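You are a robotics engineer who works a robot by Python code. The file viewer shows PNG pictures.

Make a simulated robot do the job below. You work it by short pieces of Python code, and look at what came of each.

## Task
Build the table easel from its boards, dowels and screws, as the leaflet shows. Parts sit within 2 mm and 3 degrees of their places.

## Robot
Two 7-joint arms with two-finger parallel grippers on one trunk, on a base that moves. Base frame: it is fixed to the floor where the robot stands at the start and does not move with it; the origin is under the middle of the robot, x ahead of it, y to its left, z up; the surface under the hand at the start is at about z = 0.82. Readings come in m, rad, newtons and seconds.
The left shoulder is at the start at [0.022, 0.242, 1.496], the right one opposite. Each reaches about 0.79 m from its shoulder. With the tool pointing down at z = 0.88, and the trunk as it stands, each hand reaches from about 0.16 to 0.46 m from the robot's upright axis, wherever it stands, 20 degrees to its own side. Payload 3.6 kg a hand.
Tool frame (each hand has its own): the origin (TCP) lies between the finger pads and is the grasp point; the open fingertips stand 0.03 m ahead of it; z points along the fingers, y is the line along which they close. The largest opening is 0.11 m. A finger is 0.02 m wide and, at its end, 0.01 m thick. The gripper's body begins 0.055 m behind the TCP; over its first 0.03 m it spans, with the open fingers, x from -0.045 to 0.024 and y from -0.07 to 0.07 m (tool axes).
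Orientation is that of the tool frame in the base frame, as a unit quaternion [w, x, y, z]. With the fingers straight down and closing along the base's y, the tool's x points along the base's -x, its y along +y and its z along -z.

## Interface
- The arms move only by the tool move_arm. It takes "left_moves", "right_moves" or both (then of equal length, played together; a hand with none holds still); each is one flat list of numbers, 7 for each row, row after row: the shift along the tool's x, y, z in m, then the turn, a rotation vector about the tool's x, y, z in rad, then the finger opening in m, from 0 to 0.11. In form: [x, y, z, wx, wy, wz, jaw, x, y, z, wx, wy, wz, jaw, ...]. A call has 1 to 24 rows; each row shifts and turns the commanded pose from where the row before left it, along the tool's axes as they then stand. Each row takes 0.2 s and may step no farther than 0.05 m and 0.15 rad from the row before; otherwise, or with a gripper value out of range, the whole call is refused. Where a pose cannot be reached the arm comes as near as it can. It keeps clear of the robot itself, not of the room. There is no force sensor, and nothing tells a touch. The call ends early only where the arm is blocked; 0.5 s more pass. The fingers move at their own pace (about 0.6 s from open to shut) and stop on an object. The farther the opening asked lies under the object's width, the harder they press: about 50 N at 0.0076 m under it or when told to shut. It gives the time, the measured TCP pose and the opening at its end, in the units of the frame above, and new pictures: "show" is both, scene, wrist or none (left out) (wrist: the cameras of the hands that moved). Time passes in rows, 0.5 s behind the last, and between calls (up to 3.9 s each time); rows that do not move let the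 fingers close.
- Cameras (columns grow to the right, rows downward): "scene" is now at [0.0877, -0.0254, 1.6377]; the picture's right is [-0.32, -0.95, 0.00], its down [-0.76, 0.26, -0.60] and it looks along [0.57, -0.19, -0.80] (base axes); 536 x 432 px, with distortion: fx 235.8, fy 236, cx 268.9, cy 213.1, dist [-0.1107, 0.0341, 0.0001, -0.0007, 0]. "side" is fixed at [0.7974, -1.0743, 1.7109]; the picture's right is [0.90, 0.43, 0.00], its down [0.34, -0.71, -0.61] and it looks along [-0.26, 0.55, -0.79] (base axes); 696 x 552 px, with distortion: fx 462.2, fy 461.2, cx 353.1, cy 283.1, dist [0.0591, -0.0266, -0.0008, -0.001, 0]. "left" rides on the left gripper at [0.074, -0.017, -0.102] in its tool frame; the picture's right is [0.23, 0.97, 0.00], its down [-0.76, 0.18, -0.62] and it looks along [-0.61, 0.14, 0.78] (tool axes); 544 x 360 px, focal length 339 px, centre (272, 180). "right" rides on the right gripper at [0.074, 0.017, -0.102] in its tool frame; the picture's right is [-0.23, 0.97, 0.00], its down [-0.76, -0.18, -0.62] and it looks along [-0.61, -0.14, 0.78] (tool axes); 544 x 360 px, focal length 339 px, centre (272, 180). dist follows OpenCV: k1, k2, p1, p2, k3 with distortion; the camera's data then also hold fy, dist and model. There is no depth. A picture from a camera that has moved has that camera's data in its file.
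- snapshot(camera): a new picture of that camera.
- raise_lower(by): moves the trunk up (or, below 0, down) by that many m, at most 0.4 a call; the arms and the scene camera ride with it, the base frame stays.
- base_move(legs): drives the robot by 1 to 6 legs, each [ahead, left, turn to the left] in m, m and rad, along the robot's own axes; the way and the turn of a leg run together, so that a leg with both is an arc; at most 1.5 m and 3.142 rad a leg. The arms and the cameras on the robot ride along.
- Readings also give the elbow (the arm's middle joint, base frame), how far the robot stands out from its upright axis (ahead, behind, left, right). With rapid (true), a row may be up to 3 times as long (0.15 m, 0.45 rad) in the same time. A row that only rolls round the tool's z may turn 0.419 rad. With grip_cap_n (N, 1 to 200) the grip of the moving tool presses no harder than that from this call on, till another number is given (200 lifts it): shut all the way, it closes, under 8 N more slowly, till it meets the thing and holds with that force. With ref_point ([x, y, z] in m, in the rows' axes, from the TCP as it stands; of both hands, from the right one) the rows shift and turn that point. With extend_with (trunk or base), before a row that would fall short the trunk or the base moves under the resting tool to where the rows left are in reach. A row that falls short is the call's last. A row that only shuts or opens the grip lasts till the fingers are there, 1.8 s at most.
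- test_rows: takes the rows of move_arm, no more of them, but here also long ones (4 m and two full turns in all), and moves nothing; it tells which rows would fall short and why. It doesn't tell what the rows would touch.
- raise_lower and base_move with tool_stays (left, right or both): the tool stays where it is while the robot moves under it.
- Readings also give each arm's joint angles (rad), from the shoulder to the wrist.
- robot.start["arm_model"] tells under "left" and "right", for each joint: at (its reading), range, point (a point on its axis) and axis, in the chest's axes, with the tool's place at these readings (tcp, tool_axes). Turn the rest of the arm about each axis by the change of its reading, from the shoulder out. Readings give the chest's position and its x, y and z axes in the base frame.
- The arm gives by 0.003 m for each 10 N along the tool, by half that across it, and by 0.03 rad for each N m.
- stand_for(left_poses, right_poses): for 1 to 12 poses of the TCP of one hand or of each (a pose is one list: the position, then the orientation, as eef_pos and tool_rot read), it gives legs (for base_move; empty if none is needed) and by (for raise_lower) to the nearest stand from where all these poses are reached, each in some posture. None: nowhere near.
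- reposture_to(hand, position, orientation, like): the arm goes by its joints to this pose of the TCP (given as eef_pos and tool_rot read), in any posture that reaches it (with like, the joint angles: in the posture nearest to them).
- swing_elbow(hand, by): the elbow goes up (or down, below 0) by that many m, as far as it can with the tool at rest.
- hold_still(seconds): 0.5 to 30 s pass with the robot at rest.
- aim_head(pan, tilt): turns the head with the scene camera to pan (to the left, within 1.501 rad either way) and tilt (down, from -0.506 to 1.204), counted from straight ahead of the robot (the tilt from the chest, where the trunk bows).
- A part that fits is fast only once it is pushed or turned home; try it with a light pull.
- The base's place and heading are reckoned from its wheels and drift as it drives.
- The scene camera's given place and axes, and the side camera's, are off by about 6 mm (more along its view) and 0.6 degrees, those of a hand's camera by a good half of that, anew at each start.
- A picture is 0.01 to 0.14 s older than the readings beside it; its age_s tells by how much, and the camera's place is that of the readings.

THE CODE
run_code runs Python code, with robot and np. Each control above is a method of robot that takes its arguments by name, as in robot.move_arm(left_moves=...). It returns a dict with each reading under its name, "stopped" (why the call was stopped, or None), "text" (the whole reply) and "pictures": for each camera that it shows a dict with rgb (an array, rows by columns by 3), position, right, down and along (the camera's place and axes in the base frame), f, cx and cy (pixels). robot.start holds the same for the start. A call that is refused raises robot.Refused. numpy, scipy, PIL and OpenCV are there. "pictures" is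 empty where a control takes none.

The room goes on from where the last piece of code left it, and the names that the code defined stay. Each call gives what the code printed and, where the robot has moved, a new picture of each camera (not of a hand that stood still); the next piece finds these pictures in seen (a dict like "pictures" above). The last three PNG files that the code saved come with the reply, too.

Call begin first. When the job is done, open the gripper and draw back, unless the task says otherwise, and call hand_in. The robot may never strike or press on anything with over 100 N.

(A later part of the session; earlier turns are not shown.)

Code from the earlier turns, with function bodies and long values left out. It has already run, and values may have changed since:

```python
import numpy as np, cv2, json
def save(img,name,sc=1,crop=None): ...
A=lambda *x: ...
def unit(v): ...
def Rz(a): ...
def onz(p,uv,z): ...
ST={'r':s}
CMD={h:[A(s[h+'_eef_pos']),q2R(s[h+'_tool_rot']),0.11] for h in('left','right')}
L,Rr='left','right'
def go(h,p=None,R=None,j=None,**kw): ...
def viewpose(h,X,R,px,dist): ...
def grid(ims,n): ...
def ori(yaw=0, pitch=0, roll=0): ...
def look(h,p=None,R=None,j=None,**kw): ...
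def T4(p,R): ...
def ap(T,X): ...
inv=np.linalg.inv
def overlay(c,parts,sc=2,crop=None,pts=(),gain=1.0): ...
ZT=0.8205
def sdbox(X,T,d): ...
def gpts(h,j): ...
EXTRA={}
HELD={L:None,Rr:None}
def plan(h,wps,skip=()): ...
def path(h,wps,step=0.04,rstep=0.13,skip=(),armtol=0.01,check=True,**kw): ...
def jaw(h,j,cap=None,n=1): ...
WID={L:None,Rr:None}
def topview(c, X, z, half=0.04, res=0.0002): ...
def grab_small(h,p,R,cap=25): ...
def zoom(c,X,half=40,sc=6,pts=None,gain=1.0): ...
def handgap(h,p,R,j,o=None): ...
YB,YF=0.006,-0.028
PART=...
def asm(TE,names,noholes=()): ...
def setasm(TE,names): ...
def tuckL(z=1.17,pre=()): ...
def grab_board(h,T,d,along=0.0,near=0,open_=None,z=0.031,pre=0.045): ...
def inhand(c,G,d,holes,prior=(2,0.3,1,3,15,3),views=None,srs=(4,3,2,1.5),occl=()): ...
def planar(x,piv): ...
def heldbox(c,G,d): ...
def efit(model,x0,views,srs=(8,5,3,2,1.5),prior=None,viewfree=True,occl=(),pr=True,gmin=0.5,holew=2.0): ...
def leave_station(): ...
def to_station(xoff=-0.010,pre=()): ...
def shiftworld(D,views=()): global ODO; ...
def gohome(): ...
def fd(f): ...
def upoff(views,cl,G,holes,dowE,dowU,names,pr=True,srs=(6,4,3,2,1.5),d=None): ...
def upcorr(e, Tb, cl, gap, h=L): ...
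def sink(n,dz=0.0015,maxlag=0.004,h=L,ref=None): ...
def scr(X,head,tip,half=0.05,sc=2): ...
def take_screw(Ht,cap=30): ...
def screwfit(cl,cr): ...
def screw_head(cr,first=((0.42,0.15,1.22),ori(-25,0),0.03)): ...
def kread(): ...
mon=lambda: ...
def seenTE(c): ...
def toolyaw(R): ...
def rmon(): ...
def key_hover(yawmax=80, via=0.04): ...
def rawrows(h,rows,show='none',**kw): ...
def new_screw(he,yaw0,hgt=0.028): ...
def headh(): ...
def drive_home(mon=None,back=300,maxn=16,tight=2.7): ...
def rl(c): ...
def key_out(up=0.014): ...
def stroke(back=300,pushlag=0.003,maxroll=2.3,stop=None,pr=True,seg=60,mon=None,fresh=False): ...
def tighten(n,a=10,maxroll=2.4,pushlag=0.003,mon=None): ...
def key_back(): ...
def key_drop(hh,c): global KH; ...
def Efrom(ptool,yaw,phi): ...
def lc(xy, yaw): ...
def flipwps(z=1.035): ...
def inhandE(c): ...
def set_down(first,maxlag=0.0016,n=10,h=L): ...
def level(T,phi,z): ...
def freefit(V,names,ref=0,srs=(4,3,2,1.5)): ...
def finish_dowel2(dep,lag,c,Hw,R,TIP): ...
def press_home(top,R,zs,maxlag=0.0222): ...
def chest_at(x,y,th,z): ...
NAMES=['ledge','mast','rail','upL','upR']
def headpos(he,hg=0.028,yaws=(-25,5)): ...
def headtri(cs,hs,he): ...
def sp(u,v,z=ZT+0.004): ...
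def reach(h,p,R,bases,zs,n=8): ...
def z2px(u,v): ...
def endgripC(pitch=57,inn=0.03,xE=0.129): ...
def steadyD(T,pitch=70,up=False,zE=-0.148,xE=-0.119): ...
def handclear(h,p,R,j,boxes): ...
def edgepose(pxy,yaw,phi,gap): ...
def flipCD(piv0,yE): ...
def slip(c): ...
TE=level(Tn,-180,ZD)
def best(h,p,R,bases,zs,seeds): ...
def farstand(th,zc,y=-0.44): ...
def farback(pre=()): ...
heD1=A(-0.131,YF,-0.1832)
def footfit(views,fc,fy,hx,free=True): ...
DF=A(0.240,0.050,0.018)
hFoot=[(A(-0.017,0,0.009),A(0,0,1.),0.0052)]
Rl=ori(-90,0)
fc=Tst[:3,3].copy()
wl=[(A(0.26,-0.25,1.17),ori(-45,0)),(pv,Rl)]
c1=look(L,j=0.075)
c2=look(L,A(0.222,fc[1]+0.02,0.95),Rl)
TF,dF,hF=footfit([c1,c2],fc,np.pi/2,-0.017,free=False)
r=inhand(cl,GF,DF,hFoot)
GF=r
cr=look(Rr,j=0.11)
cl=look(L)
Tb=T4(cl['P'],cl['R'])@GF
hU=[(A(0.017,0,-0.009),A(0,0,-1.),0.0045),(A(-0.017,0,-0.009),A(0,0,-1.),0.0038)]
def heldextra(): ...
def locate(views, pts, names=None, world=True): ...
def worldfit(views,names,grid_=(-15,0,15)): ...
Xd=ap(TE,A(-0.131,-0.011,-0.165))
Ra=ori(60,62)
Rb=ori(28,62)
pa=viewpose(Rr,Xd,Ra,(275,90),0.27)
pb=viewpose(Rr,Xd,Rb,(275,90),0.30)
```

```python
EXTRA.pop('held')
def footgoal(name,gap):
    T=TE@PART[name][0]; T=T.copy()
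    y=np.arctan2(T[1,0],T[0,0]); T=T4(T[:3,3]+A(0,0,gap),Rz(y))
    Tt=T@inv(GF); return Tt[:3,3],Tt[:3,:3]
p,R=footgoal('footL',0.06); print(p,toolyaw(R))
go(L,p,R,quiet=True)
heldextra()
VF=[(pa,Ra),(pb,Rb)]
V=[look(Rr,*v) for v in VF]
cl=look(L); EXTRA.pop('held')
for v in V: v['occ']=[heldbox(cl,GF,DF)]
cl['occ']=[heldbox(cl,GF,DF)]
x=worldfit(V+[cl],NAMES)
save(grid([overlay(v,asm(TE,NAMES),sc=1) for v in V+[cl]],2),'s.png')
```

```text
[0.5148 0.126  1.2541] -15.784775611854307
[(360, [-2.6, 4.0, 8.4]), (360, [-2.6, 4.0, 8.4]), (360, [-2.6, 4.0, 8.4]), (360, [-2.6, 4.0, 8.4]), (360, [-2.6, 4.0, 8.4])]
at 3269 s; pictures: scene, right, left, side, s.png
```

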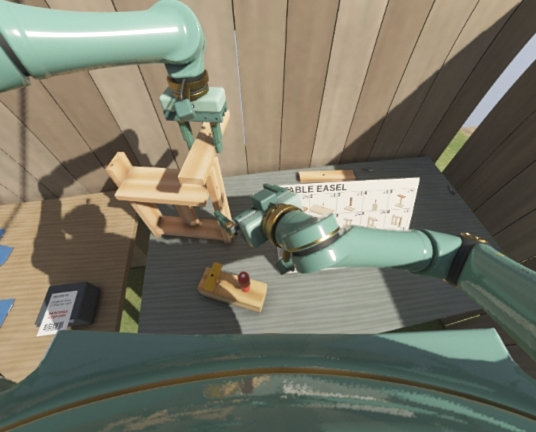

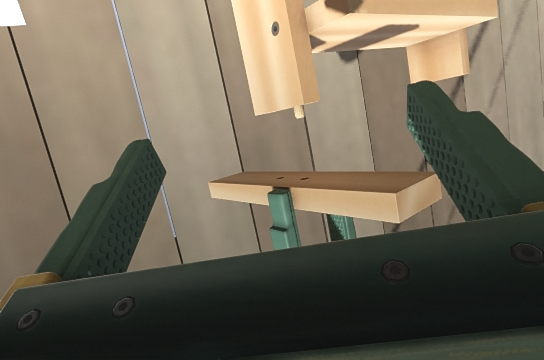

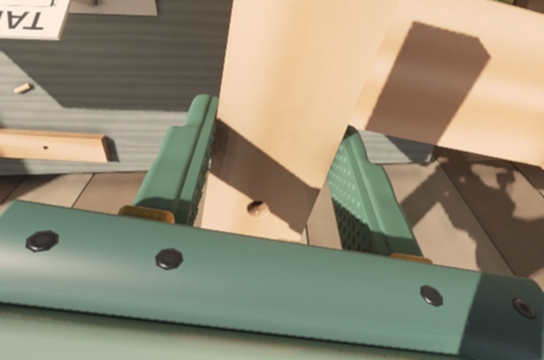

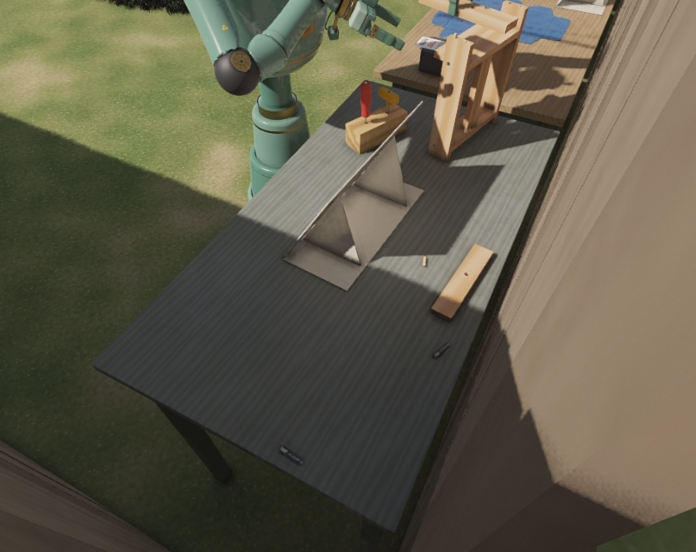

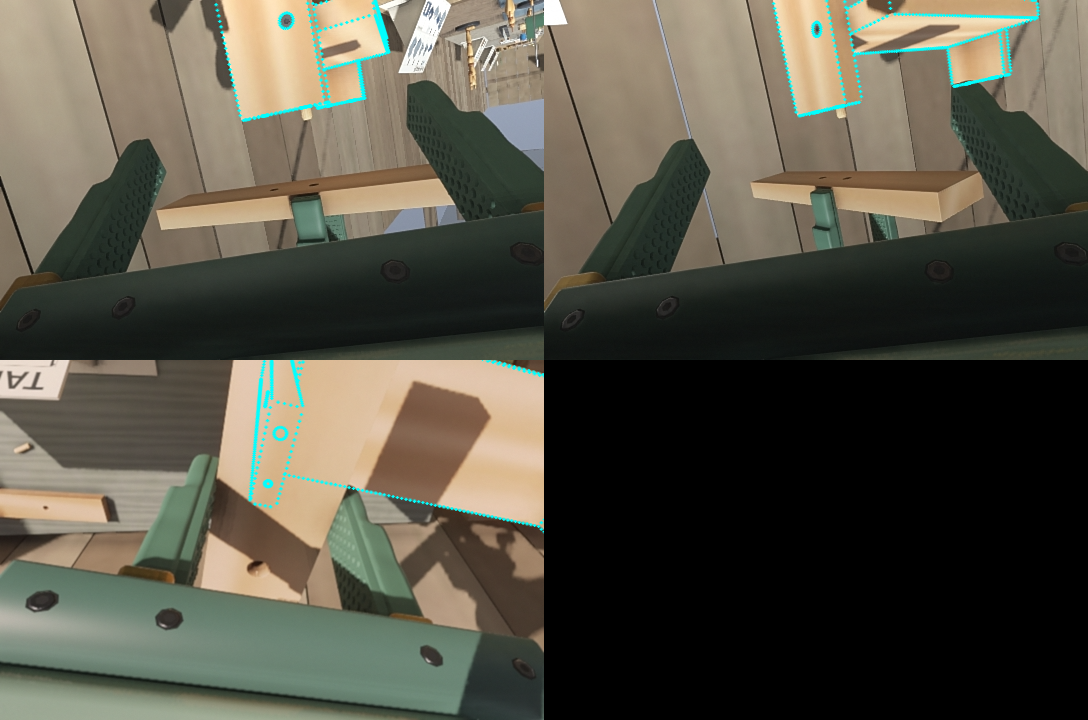

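```python
SK=tuple(EXTRA)
dowEF=[A(-0.131,YF-0.06,-0.1832),A(-0.131,YF+0.06,-0.1832)]; dowUF=[A(0.077,0,-0.009),A(-0.043,0,-0.009)]
hFall=hFoot+hU
p,R=footgoal('footL',0.022)
print(handgap(L,p,R,0.05), float(sdbox(gpts(Rr,0.11)@CMD[Rr][1].T+CMD[Rr][0],T4(p,R)@GF,DF).min()))
Xd=ap(TE,A(-0.131,-0.02,-0.18))
Rc=ori(10,66)
VF=[(viewpose(Rr,Xd,Ra,(275,120),0.25),Ra),(viewpose(Rr,Xd,Rb,(275,120),0.28),Rb),(viewpose(Rr,Xd,Rc,(275,120),0.30),Rc)]
EXTRA['held']=(T4(p,R)@GF,DF)
for v in VF: print(np.round(v[0],3)); plan(Rr,[v])
EXTRA.pop('held');
```

```text
0.10412703148906939 0.03933620921670214
[0.452 0.02  1.179]
hand {} arm {} q [ 1.41  0.57 -1.8   1.83  1.02 -0.27  0.48] True | every row is in reach
[0.38  0.062 1.179]
hand {} arm {} q [ 0.8   0.36 -1.38  2.19  0.42 -1.48  1.43] True | every row is in reach
[0.347 0.107 1.166]
hand {} arm {} q [ 0.56  0.06 -1.43  2.07  0.11 -1.9   1.69] True | right hand would fall short: row 1 (row 1: the arm would meet the robot's body; short by 0.052 m and 0.227 rad; the last pose is in reach with the trunk moved by 0.15 m; with extend_with the robot looks for a place from which the rows are in reach)
at 3269 s; pictures: scene, side
```

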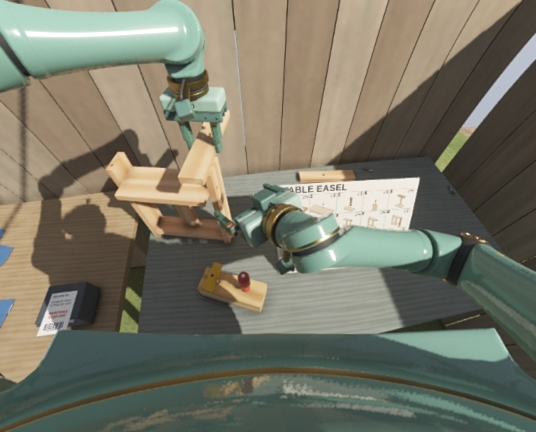

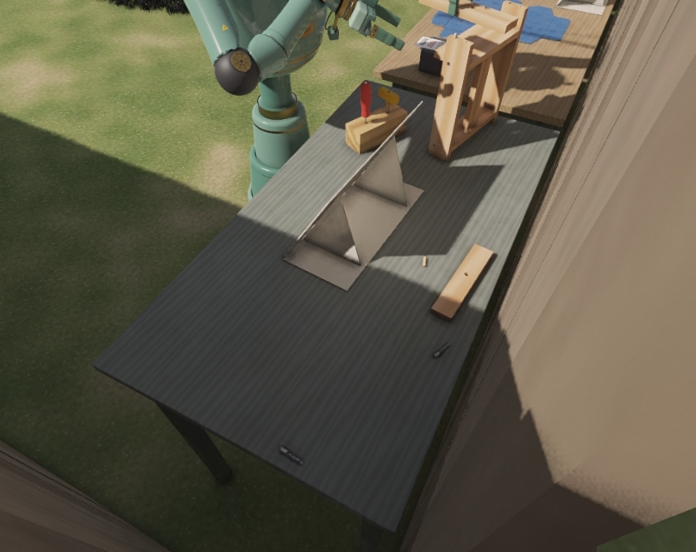

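```python
Rd=ori(78,60)
VF=[(viewpose(Rr,Xd,Rb,(275,120),0.29),Rb),(viewpose(Rr,Xd,ori(55,62),(275,120),0.25),ori(55,62)),(viewpose(Rr,Xd,Rd,(275,110),0.24),Rd)]
go(L,p,R,step=0.015,quiet=True)
heldextra(); plan(Rr,VF)
def footviews(rev=False):
    heldextra()
    try: V=[look(Rr,*v) for v in (VF[::-1] if rev else VF)]
    finally: EXTRA.pop('held')
    return V
V=footviews()
cl=look(L)
e,M,Tb,Te=upoff(V,cl,GF,hFall,dowEF,dowUF,NAMES,d=DF)
save(grid([overlay(v,M,sc=1) for v in V+[cl]],2),'s.png')
```

```text
hand {} arm {} q [ 1.89  0.18 -2.53  1.43  0.63  0.68  0.74] True | every row is in reach
fit n 951 med px 0.12 in 0.94 x [ 0.39 -0.87 -0.19 -0.22  1.21 -1.34  0.37  0.61 -0.3   0.17  0.57 -0.11] sd [0.91 0.56 0.29 3.52 1.52 2.83 0.37 0.37 0.28 0.9  1.17 1.02]
dowel base - hole, mm [array([ -0.15,   1.61, -22.83]), array([ -0.28,   1.15, -22.72])]
at 3276 s; pictures: scene, right, left, side, s.png
```

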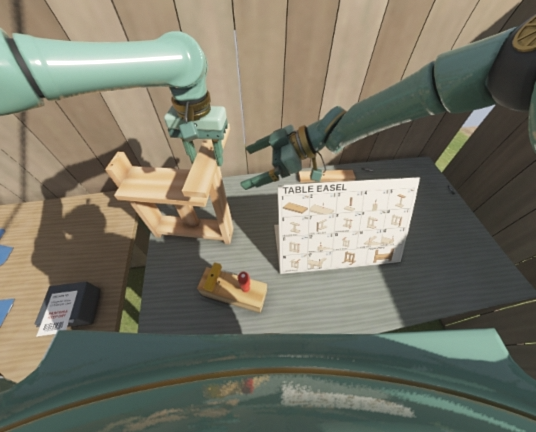

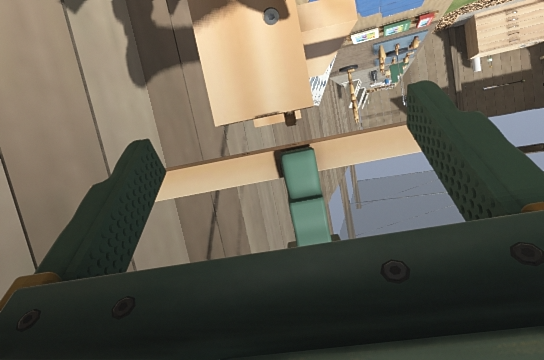

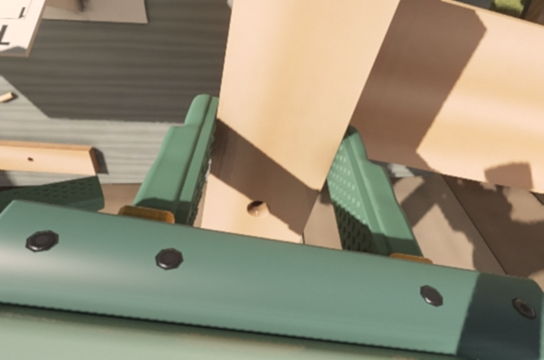

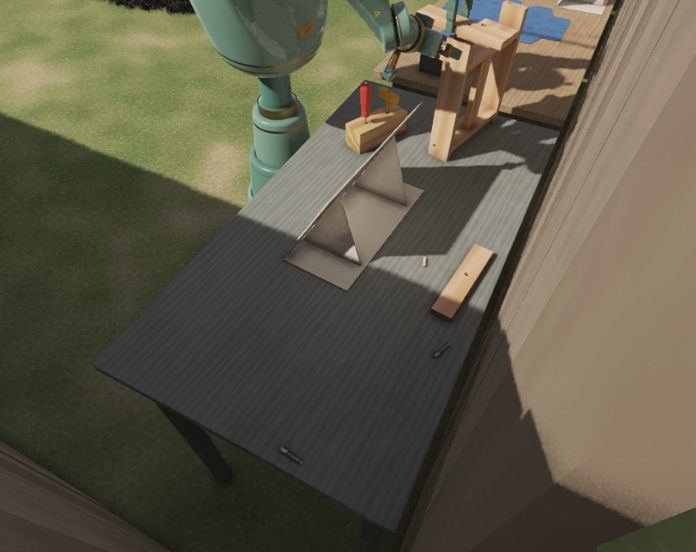

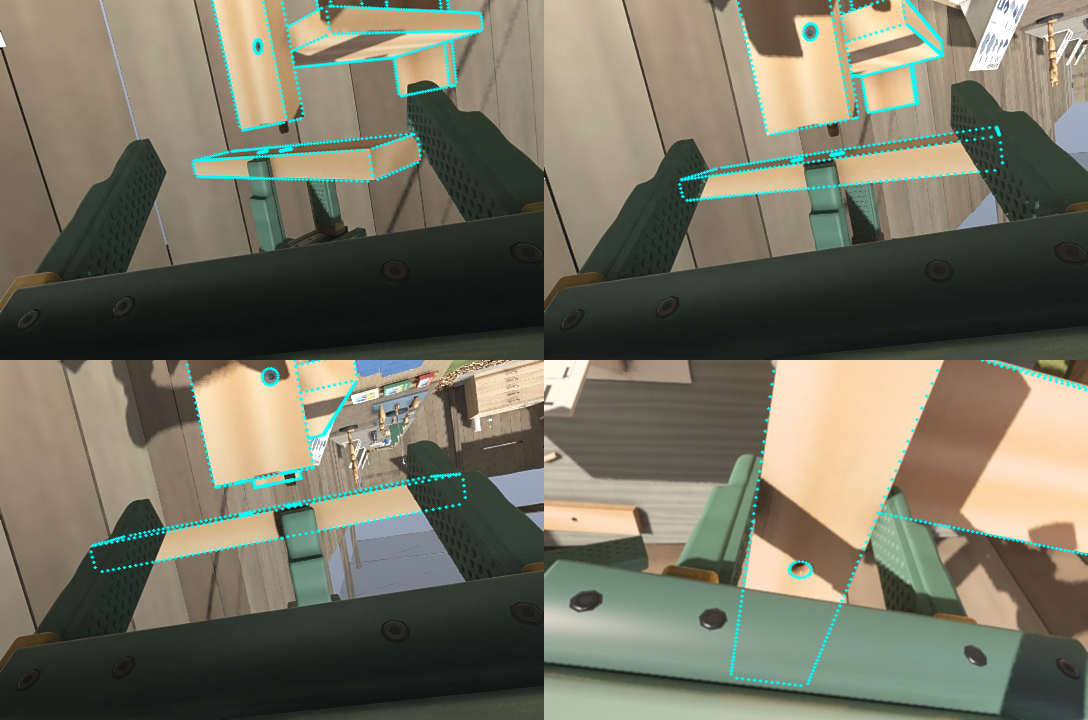

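```python
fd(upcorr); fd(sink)
def footcorr(e,Tb,gap):
    P=[ap(Tb,u) for u in dowUF]; Q=[a+b for a,b in zip(P,e)]
    a=np.arctan2(*(Q[1]-Q[0])[1::-1])-np.arctan2(*(P[1]-P[0])[1::-1])
    m=np.mean(e,0); d=A(m[0],m[1],m[2]+gap); print('corr mm',np.round(d*1e3,2),'deg',round(np.degrees(a),2))
    return CMD[L][0]+d, Rz(a)@CMD[L][1]
p,R=footcorr(e,Tb,0.0135)
path(L,[(p,R)],step=.005,skip=SK,quiet=True)
V=footviews(True); cl=look(L)
e,M,Tb,Te=upoff(V,cl,GF,hFall,dowEF,dowUF,NAMES,d=DF)
print('tilt mrad',np.round((Tb[:3,2]-(-Te[:3,2]))*1e3,1))
save(grid([zoom(v,ap(Te,heD1),half=30,sc=7) for v in V],3),'a.png')
```

```text
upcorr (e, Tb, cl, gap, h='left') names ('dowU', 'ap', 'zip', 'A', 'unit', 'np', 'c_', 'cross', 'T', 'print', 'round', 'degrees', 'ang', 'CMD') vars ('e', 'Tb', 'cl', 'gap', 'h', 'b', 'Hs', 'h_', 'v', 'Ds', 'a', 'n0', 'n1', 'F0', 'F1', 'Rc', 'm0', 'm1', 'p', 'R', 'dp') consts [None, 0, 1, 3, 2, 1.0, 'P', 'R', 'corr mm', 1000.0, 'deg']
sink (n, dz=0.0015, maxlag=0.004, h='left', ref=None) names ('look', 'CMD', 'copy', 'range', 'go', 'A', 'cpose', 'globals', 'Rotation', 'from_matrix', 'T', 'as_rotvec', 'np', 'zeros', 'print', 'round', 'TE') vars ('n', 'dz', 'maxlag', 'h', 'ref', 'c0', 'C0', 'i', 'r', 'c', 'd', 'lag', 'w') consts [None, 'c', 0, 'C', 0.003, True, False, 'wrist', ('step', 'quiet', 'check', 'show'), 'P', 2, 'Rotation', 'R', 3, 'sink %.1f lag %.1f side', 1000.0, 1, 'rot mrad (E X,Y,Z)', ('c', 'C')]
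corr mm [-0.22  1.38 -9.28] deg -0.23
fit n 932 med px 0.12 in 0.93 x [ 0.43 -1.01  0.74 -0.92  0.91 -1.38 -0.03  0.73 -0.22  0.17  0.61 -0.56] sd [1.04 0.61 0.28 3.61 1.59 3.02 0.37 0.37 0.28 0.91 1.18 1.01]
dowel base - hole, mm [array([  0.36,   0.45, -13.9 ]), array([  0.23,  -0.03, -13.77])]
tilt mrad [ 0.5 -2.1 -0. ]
at 3282 s; pictures: scene, right, left, side, a.png
```

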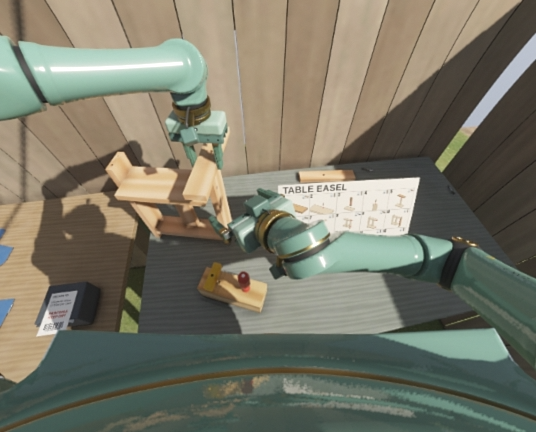

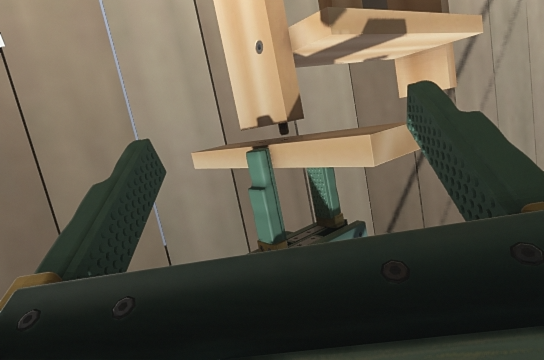

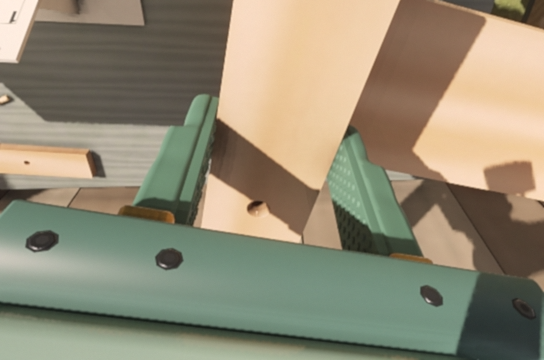

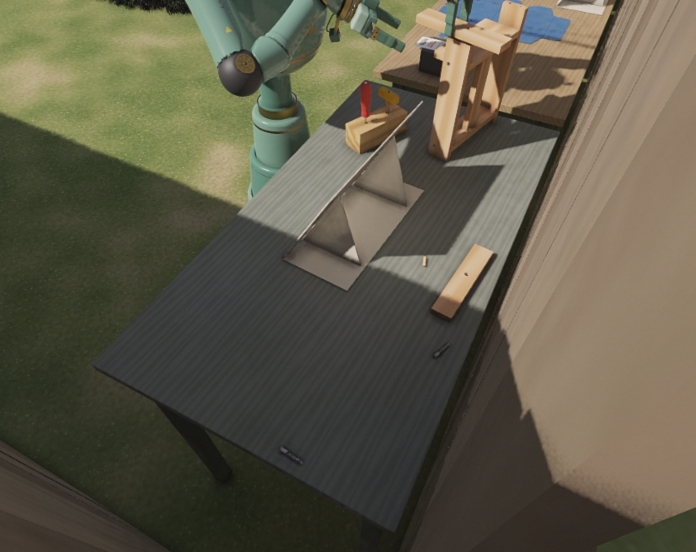

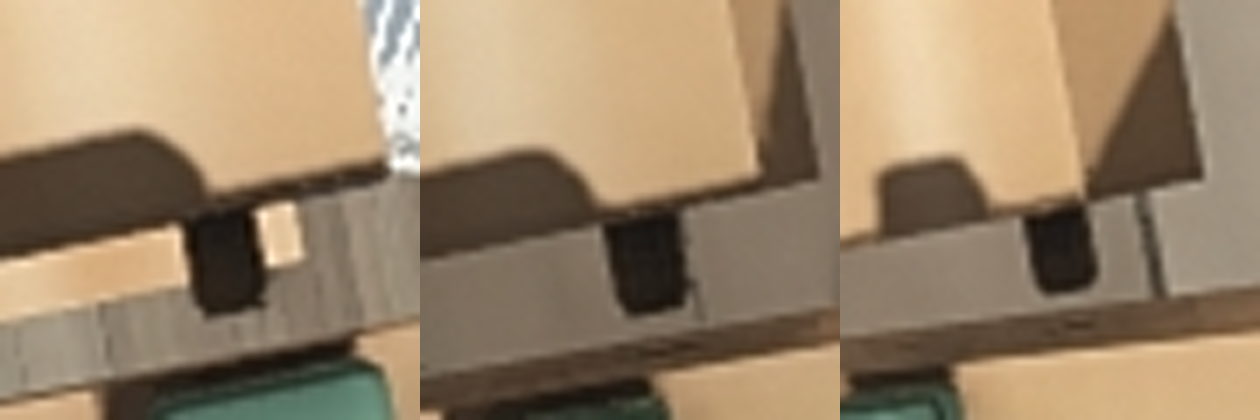

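```python
p,R=footcorr(e,Tb,0.0138)
path(L,[(p,R)],step=.005,skip=SK,quiet=True)
ref=sink(9,maxlag=.004)
c=look(Rr); save(zoom(c,ap(Te,heD1),half=40,sc=8),'a.png')
```

```text
corr mm [ 0.3   0.21 -0.04] deg -0.24
sink 0.2 lag 1.3 side [-0.8 -0.2] rot mrad (E X,Y,Z) [-0.3  0.3 -0.3]
sink 2.7 lag 0.3 side [ 0.4 -0.1] rot mrad (E X,Y,Z) [-0.3  0.7 -0.5]
sink 3.3 lag 1.2 side [-1.6  0.2] rot mrad (E X,Y,Z) [-0.3  0.3 -0.7]
sink 5.5 lag 0.5 side [-0.7 -0.2] rot mrad (E X,Y,Z) [ 0.2  0.3 -0.7]
sink 5.5 lag 2.0 side [-0.8  0.9] rot mrad (E X,Y,Z) [-1.6  2.1 -1. ]
sink 6.3 lag 2.7 side [0.  0.6] rot mrad (E X,Y,Z) [-2.8  1.1 -0.6]
sink 7.6 lag 2.9 side [0.8 1.3] rot mrad (E X,Y,Z) [-4.5  1.5  0.7]
sink 8.7 lag 3.3 side [-0.3  0.8] rot mrad (E X,Y,Z) [-4.   1.   0.8]
sink 9.1 lag 4.4 side [-0.7  0.6] rot mrad (E X,Y,Z) [-6.1 -0.3  0.9]
at 3289 s; pictures: scene, left, side, a.png
```

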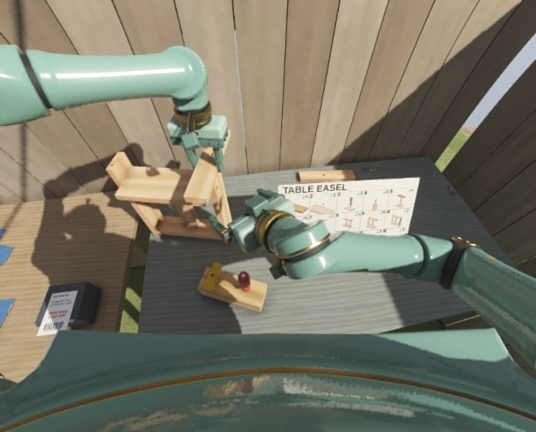

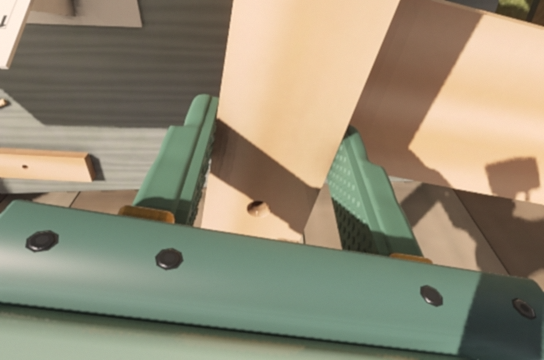

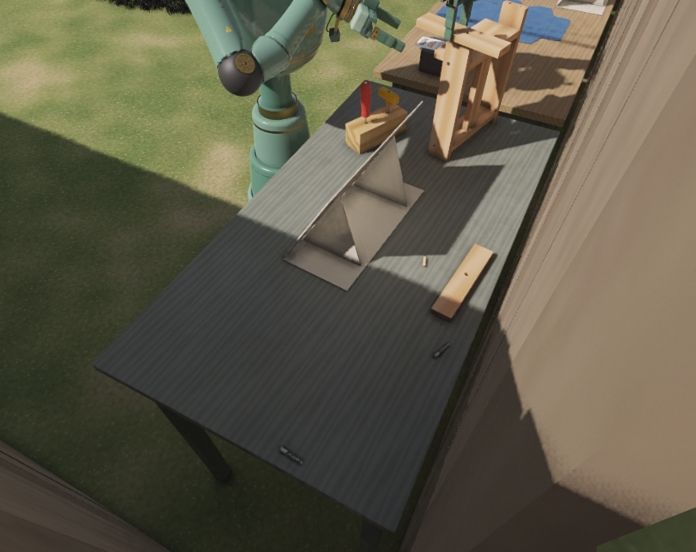

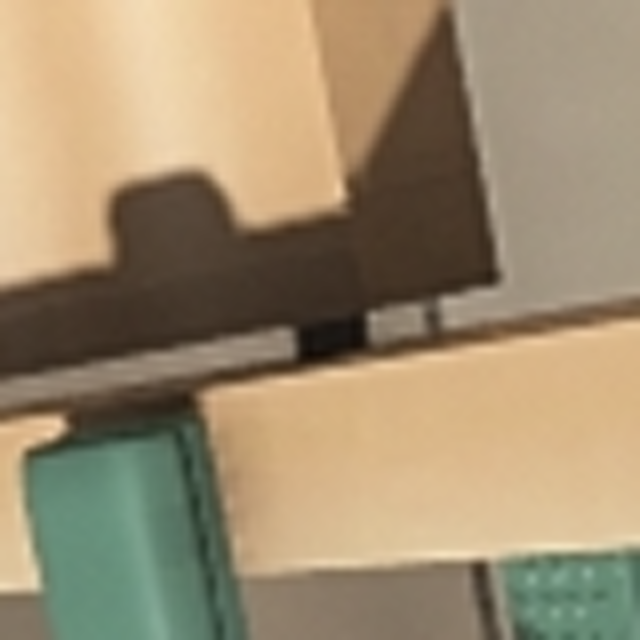

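```python
ref=sink(9,maxlag=.012,ref=ref)
c=look(Rr); save(zoom(c,ap(Te,heD1),half=40,sc=8),'a.png')
cl=look(L); print(inhand(cl,GF,DF,hFoot))
```

```text
sink 9.4 lag 5.6 side [-0.6  0.6] rot mrad (E X,Y,Z) [-6.   1.3  0.8]
sink 9.7 lag 6.8 side [ 0.8 -0. ] rot mrad (E X,Y,Z) [-6.1  1.1  0.8]
sink 10.7 lag 7.3 side [0.2 0.2] rot mrad (E X,Y,Z) [-6.5 -0.9  0.6]
sink 12.0 lag 7.5 side [-0.2  0.1] rot mrad (E X,Y,Z) [-6.  -0.8  1. ]
sink 12.2 lag 8.8 side [-0.4  0.2] rot mrad (E X,Y,Z) [-6.9 -0.5  1.3]
sink 12.4 lag 10.1 side [-0.4  0.2] rot mrad (E X,Y,Z) [-6.9 -0.6  1.3]
sink 12.7 lag 11.3 side [-0.4  0.2] rot mrad (E X,Y,Z) [-6.8 -0.8  1.3]
sink 12.7 lag 12.8 side [-0.4  0.2] rot mrad (E X,Y,Z) [-6.7 -0.7  1.3]
fit n 42 med px 0.1 in 1.0 x [-0.13 -0.05  0.1   0.03  6.93 -0.81] sd [0.42 0.09 0.43 2.97 7.88 1.73]
[[ 1.     -0.0012 -0.0072 -0.0174]
 [-0.0012 -1.      0.0003  0.0002]
 [-0.0072 -0.0003 -1.      0.0222]
 [ 0.      0.      0.      1.    ]]
at 3293 s; pictures: scene, left, side, a.png
```

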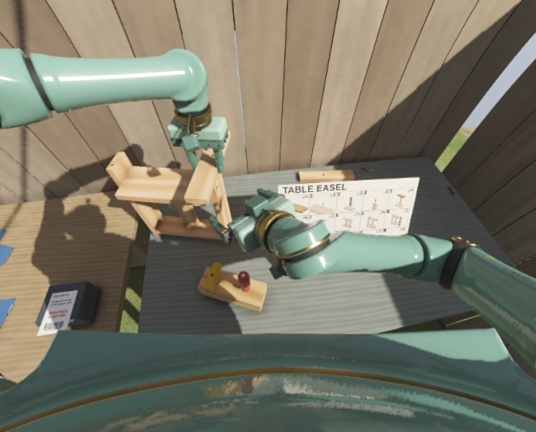

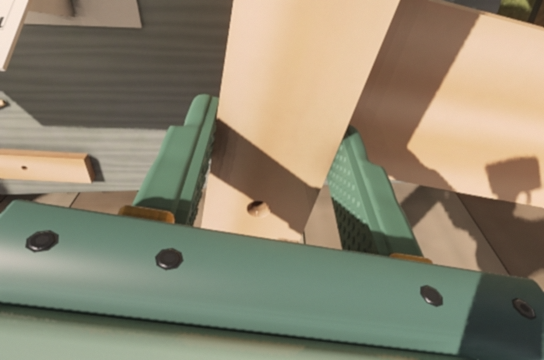

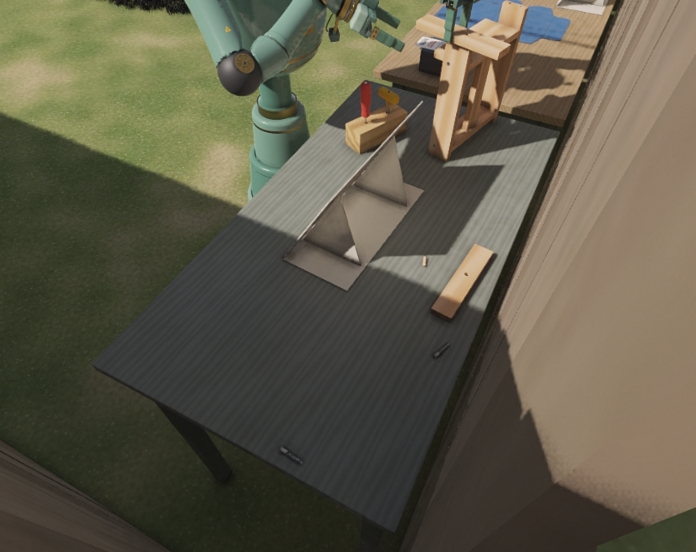

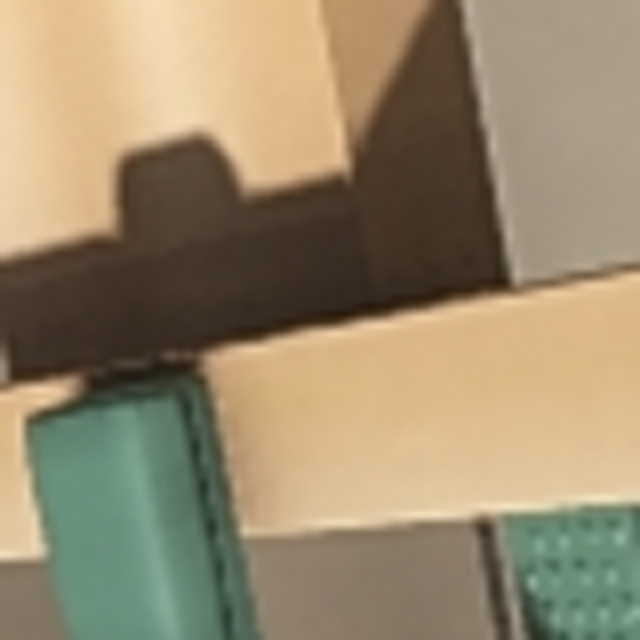

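```python
go(L,CMD[L][0]+A(0,0,0.012),step=0.004,check=False,quiet=True)
cl=look(L)
jaw(L,0.075); WID[L]=0; HELD[L]=None
go(L,CMD[L][0]+A(0,0,0.05),step=0.015,check=False,quiet=True)
TE=Te.copy()
NAMES=NAMES+['footL']; setasm(TE,NAMES); SK=tuple(EXTRA); print(SK)
V=[look(Rr,*v) for v in VF]
cl=look(L)
r=freefit(V+[cl],['upL','ledge','upR','footL'])
save(grid([zoom(v,ap(TE,A(-0.131,-0.011,-0.1832)),half=55,sc=4) for v in V],3),'a.png')
```

```text
('ledge', 'mast', 'rail', 'upL', 'upR', 'footL')
inliers 0.95
ledge shift mm (E) [ 0.3 -0.1  0.2] turn deg [ 0.07  0.01 -0.07]
upR shift mm (E) [ 0.2 -0.4  0.1] turn deg [-0.28  0.05  0.88]
footL shift mm (E) [-0.2 -0.2 -0.3] turn deg [-0.13  0.69  0.18]
at 3301 s; pictures: scene, right, left, side, a.png
```

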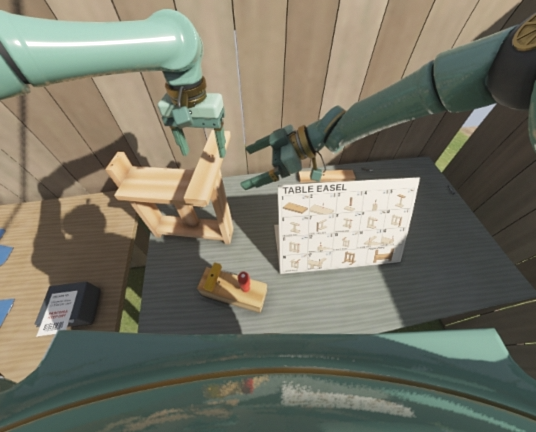

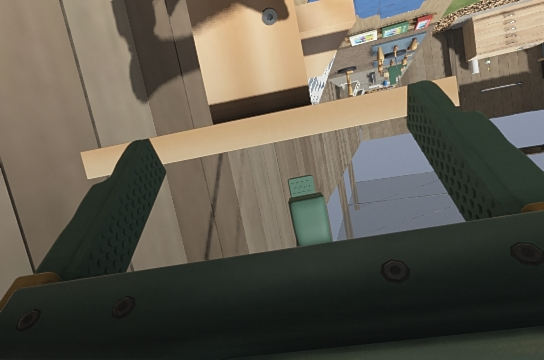

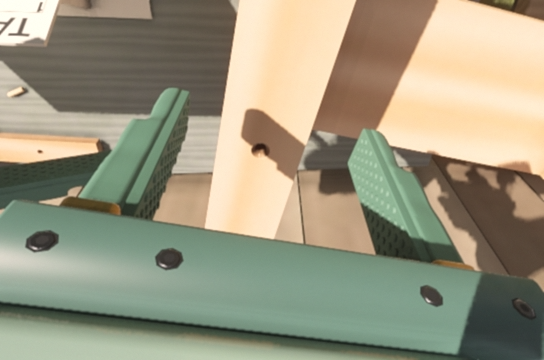

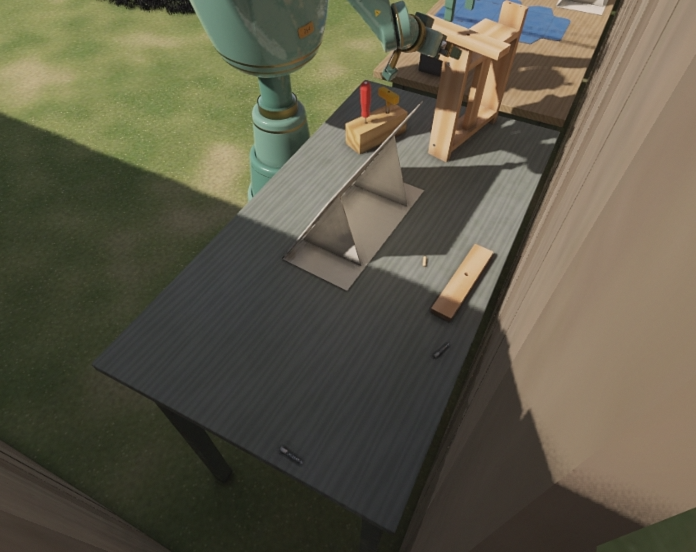

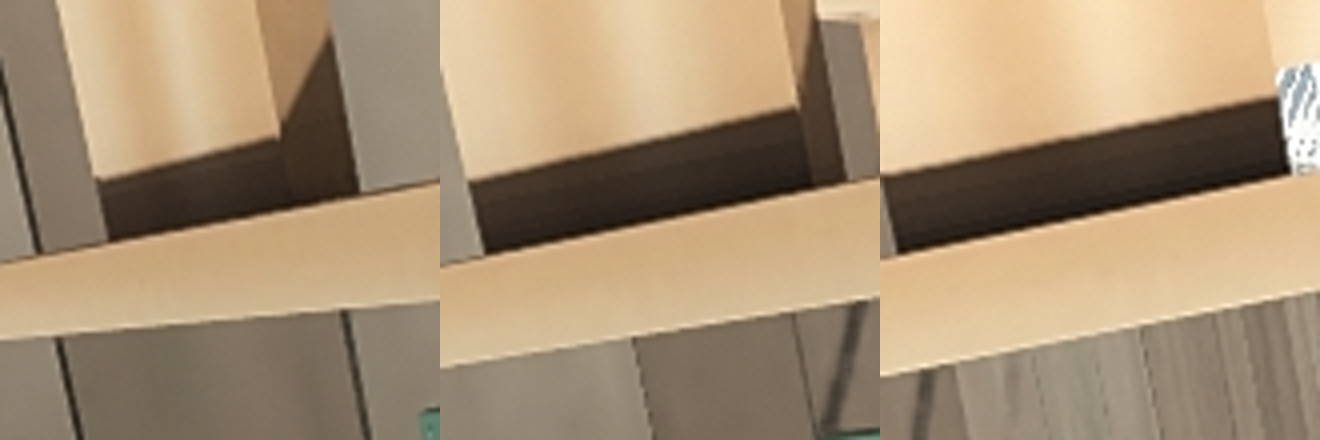

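```python
path(Rr,[(A(0.42,-0.04,1.19),ori(60,58))],quiet=True)
tuckL(z=1.26,pre=[(A(0.50,0.14,1.28),ori(-16,0))])
leave_station()
farstand(0.45,1.26,y=-0.455)
c=look(Rr,A(0.50,-0.80,0.98),ori(60,0))
```

```text
base [-0.0092 -0.4498  0.0108] L [ 0.3302 -0.2283  1.2612] R [ 0.3156 -0.8058  1.0194]
base [-0.0095 -0.452   0.4558] L [ 0.2022 -0.1042  1.2603] R [ 0.4714 -0.6794  1.0305]
chest [ 0.0202 -0.4369  1.262 ] [ 0.8953  0.4367 -0.0881] L [ 0.2036 -0.1043  1.1134] R [ 0.4707 -0.6809  1.0308]
right t 3324.2 p [ 0.4707 -0.6809  1.0308] err mm [0. 0. 0.] rot deg [0. 0. 0.] w 0.1101 q [ 1.7   1.59 -1.76  2.18  2.02 -1.75  0.81]
left t 3324.2 p [ 0.2036 -0.1043  1.1134] err mm [0. 0. 0.] rot deg [0. 0. 0.] w 0.0744 q [ 2.08  1.03 -1.87  2.45  2.11 -1.7   1.91]
at 3327 s; pictures: scene, right, left, side
```

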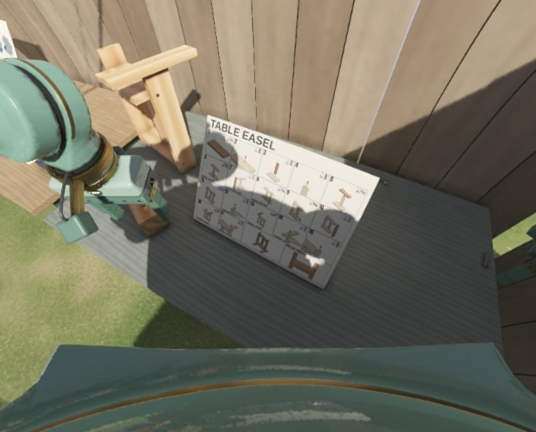

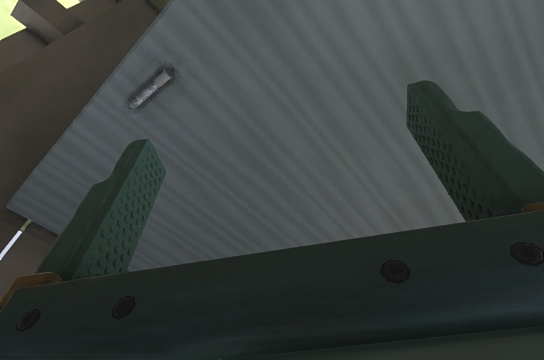

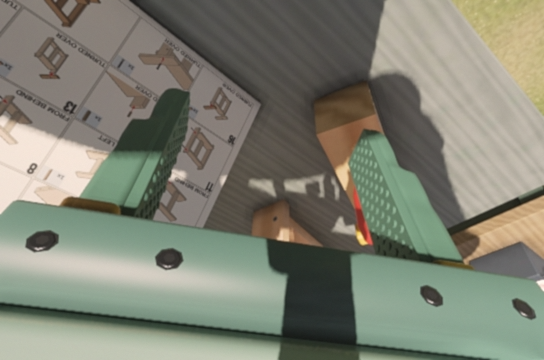

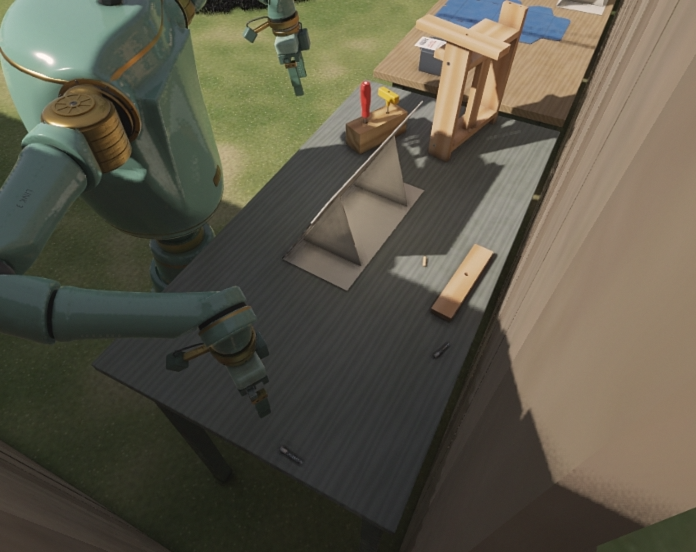

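```python
H=onz(c,(171,73),ZT+0.0045);T_=onz(c,(129,107),ZT+0.0045)
d=unit(T_-H); ydir=np.degrees(np.arctan2(d[1],d[0])); print(H,T_,ydir)
g=H+0.0255*d; g[2]=ZT+0.0308
Rs=ori(ydir+180,0)
wps=[(A(0.54,-0.81,0.95),ori(120,0)),(g+A(0,0,0.065),Rs),(g+A(0,0,0.04),Rs)]
plan(Rr,wps+[(g,Rs)],skip=('table',))
path(Rr,wps)
c=look(Rr,j=0.04)
X=H+0.025*d
save(topview(c,X,ZT+0.0045,half=0.05),'a.png',2)
```

```text
[ 0.5733 -0.8378  0.825 ] [ 0.6219 -0.8443  0.825 ] -7.606246342085569
hand {} arm {} q [ 1.39  1.3  -2.01  1.14  2.12 -1.07 -2.51] True | every row is in reach
right t 3330.7 p [ 0.5975 -0.8405  0.8918] err mm [-1.0507  0.747   0.5   ] rot deg [-0.33  0.16 -0.08] w 0.1101 q [ 1.38  1.37 -1.86  1.22  2.05 -1.2  -2.4 ]
at 3332 s; pictures: scene, right, side, a.png
```

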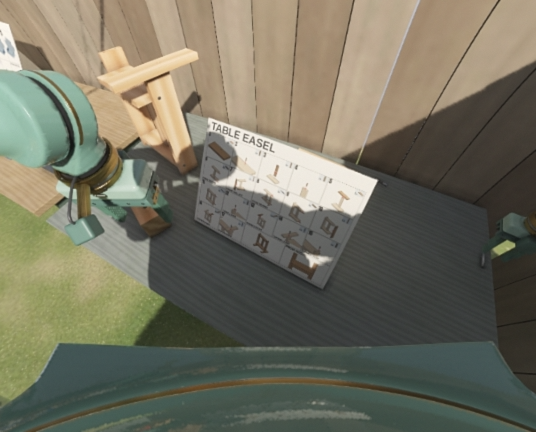

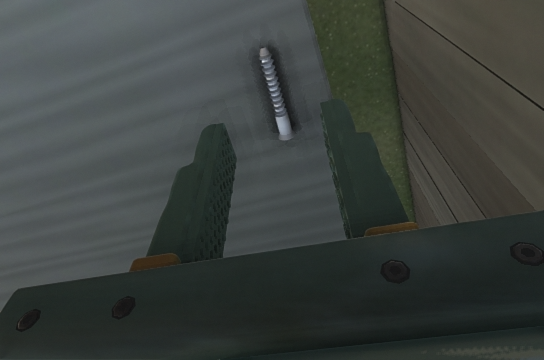

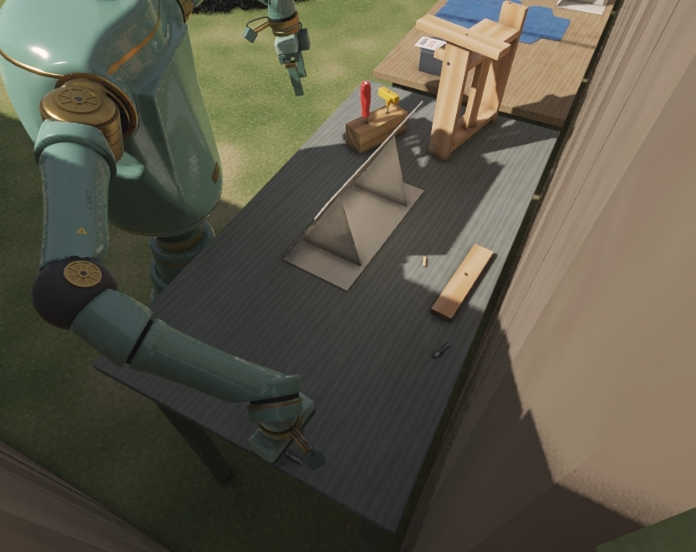

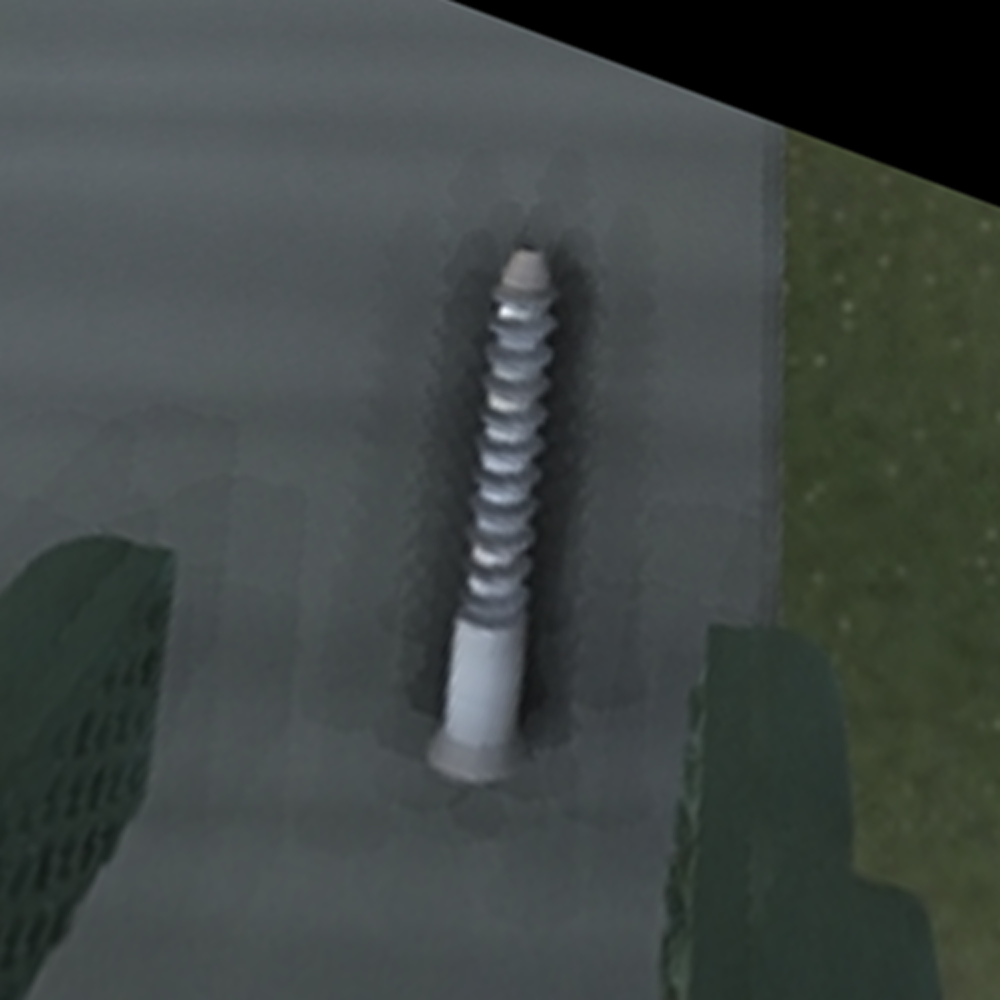

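```python
H,d,ydir=scr(X,(477,757),(529,251))
Rs=ori(ydir+180,0)
g=H+0.0255*d; g[2]=ZT+0.0308
grab_small(Rr,g,Rs)
assert ST['r']['right_width']>0.004
farback(pre=[(g+A(0,0,0.065),Rs),(A(0.54,-0.81,0.95),ori(120,0))])
gohome()
cr=to_station()
Ht=screw_head(cr,first=((0.36,0.13,1.26),ori(-25,0),0.03))
```

```text
head [ 0.5724 -0.8389  0.825 ] tip [ 0.623  -0.8441  0.825 ] len 50.9 dir -5.9
right t 3334.0 p [ 0.5965 -0.8414  0.8531] err mm [-1.2567  0.0138  1.8   ] rot deg [-0.33  0.15 -0.33] w 0.0278 q [ 1.26  1.29 -1.86  1.12  2.08 -1.09 -2.52]
width 0.0057 0.0057
chest [-0.0004 -0.4475  1.4106] [ 0.8985  0.4383 -0.0212] L [ 0.2025 -0.1049  1.2584] R [ 0.4699 -0.6774  1.0301]
base [-0.0053 -0.4493 -0.0082] L [ 0.3344 -0.2341  1.2587] R [ 0.4687 -0.6815  1.0306]
base [-0.0079  0.066  -0.1622] L [0.3669 0.2269 1.2583] R [ 0.2528 -0.3393  1.0201]
head - expected mm [ 0.5  0.6 -3.1] [0.0001, 0.0001]
at 3364 s; pictures: scene, right, left, side, a.png
```

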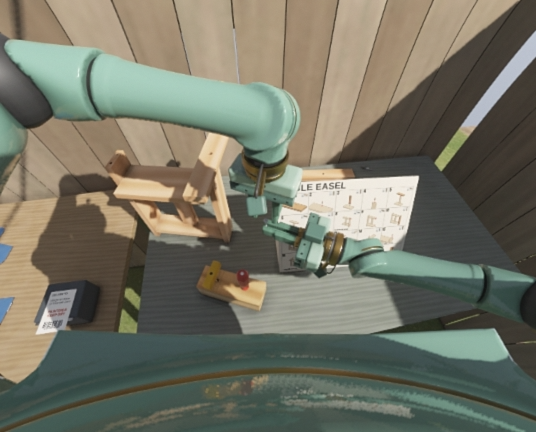

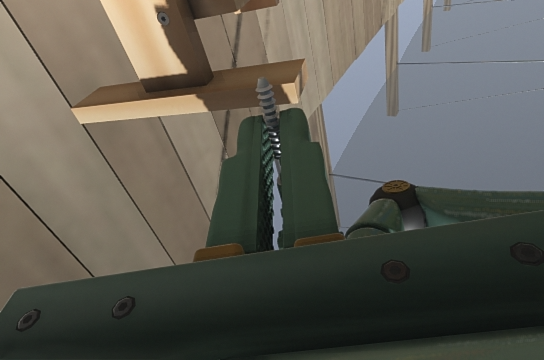

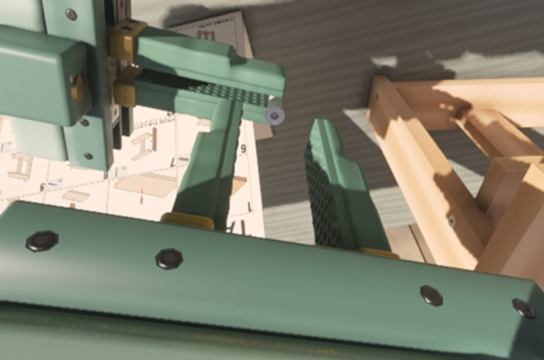

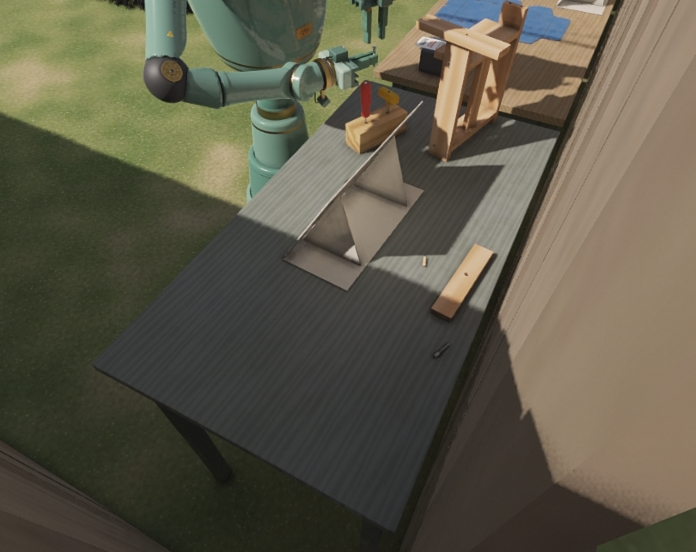

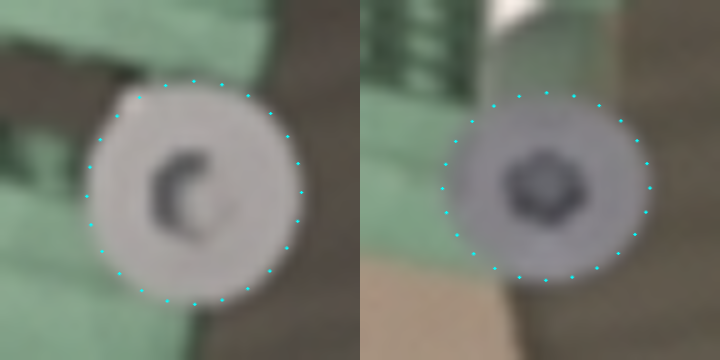

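```python
cl,cr=take_screw(Ht+A(0,0,0.001))
TIP,AX=screwfit(cl,cr)
g=cl['rgb'].astype(float).mean(2)
for v in (92,98,104,110):
    print(v,np.round(g[v,264:290]).astype(int))
```

```text
head in tool [ 1.  -1.6 18.8]
left width 0.0087
  off 0.60 r 3.0 q 0.64 [-0.25 -0.97  0.  ]
  off 0.30 r 3.5 q 0.78 [-0.25 -0.97 -0.  ]
  off -0.70 r 2.8 q 0.55 [-1.   -0.09 -0.  ]
  off -0.60 r 3.0 q 0.71 [-1.   -0.09  0.  ]
tip [ 0.86 -0.08 68.2 ] axis deg [ 0.7 -0.6]
92 [ 84  88  90 131 205 248 251 243 218 183 154 139 128 129 131 125 110  99  96  95  96  95  94  94  92  92]
98 [ 75  79  91 145 216 249 252 245 221 185 153 128 119 113 117 120 115  98  92  94  94  94  94  93  93  93]
104 [102  80  93 144 210 248 252 247 230 195 158 132 120 118 129 131 120 103  95  94  95  94  93  92  93  91]
110 [111 111 107 130 202 250 253 251 223 157 106  91  88  89  91  97 105 104  93  90  90  90  89  89  89  90]
at 3371 s; pictures: scene, right, left, side, h.png
```

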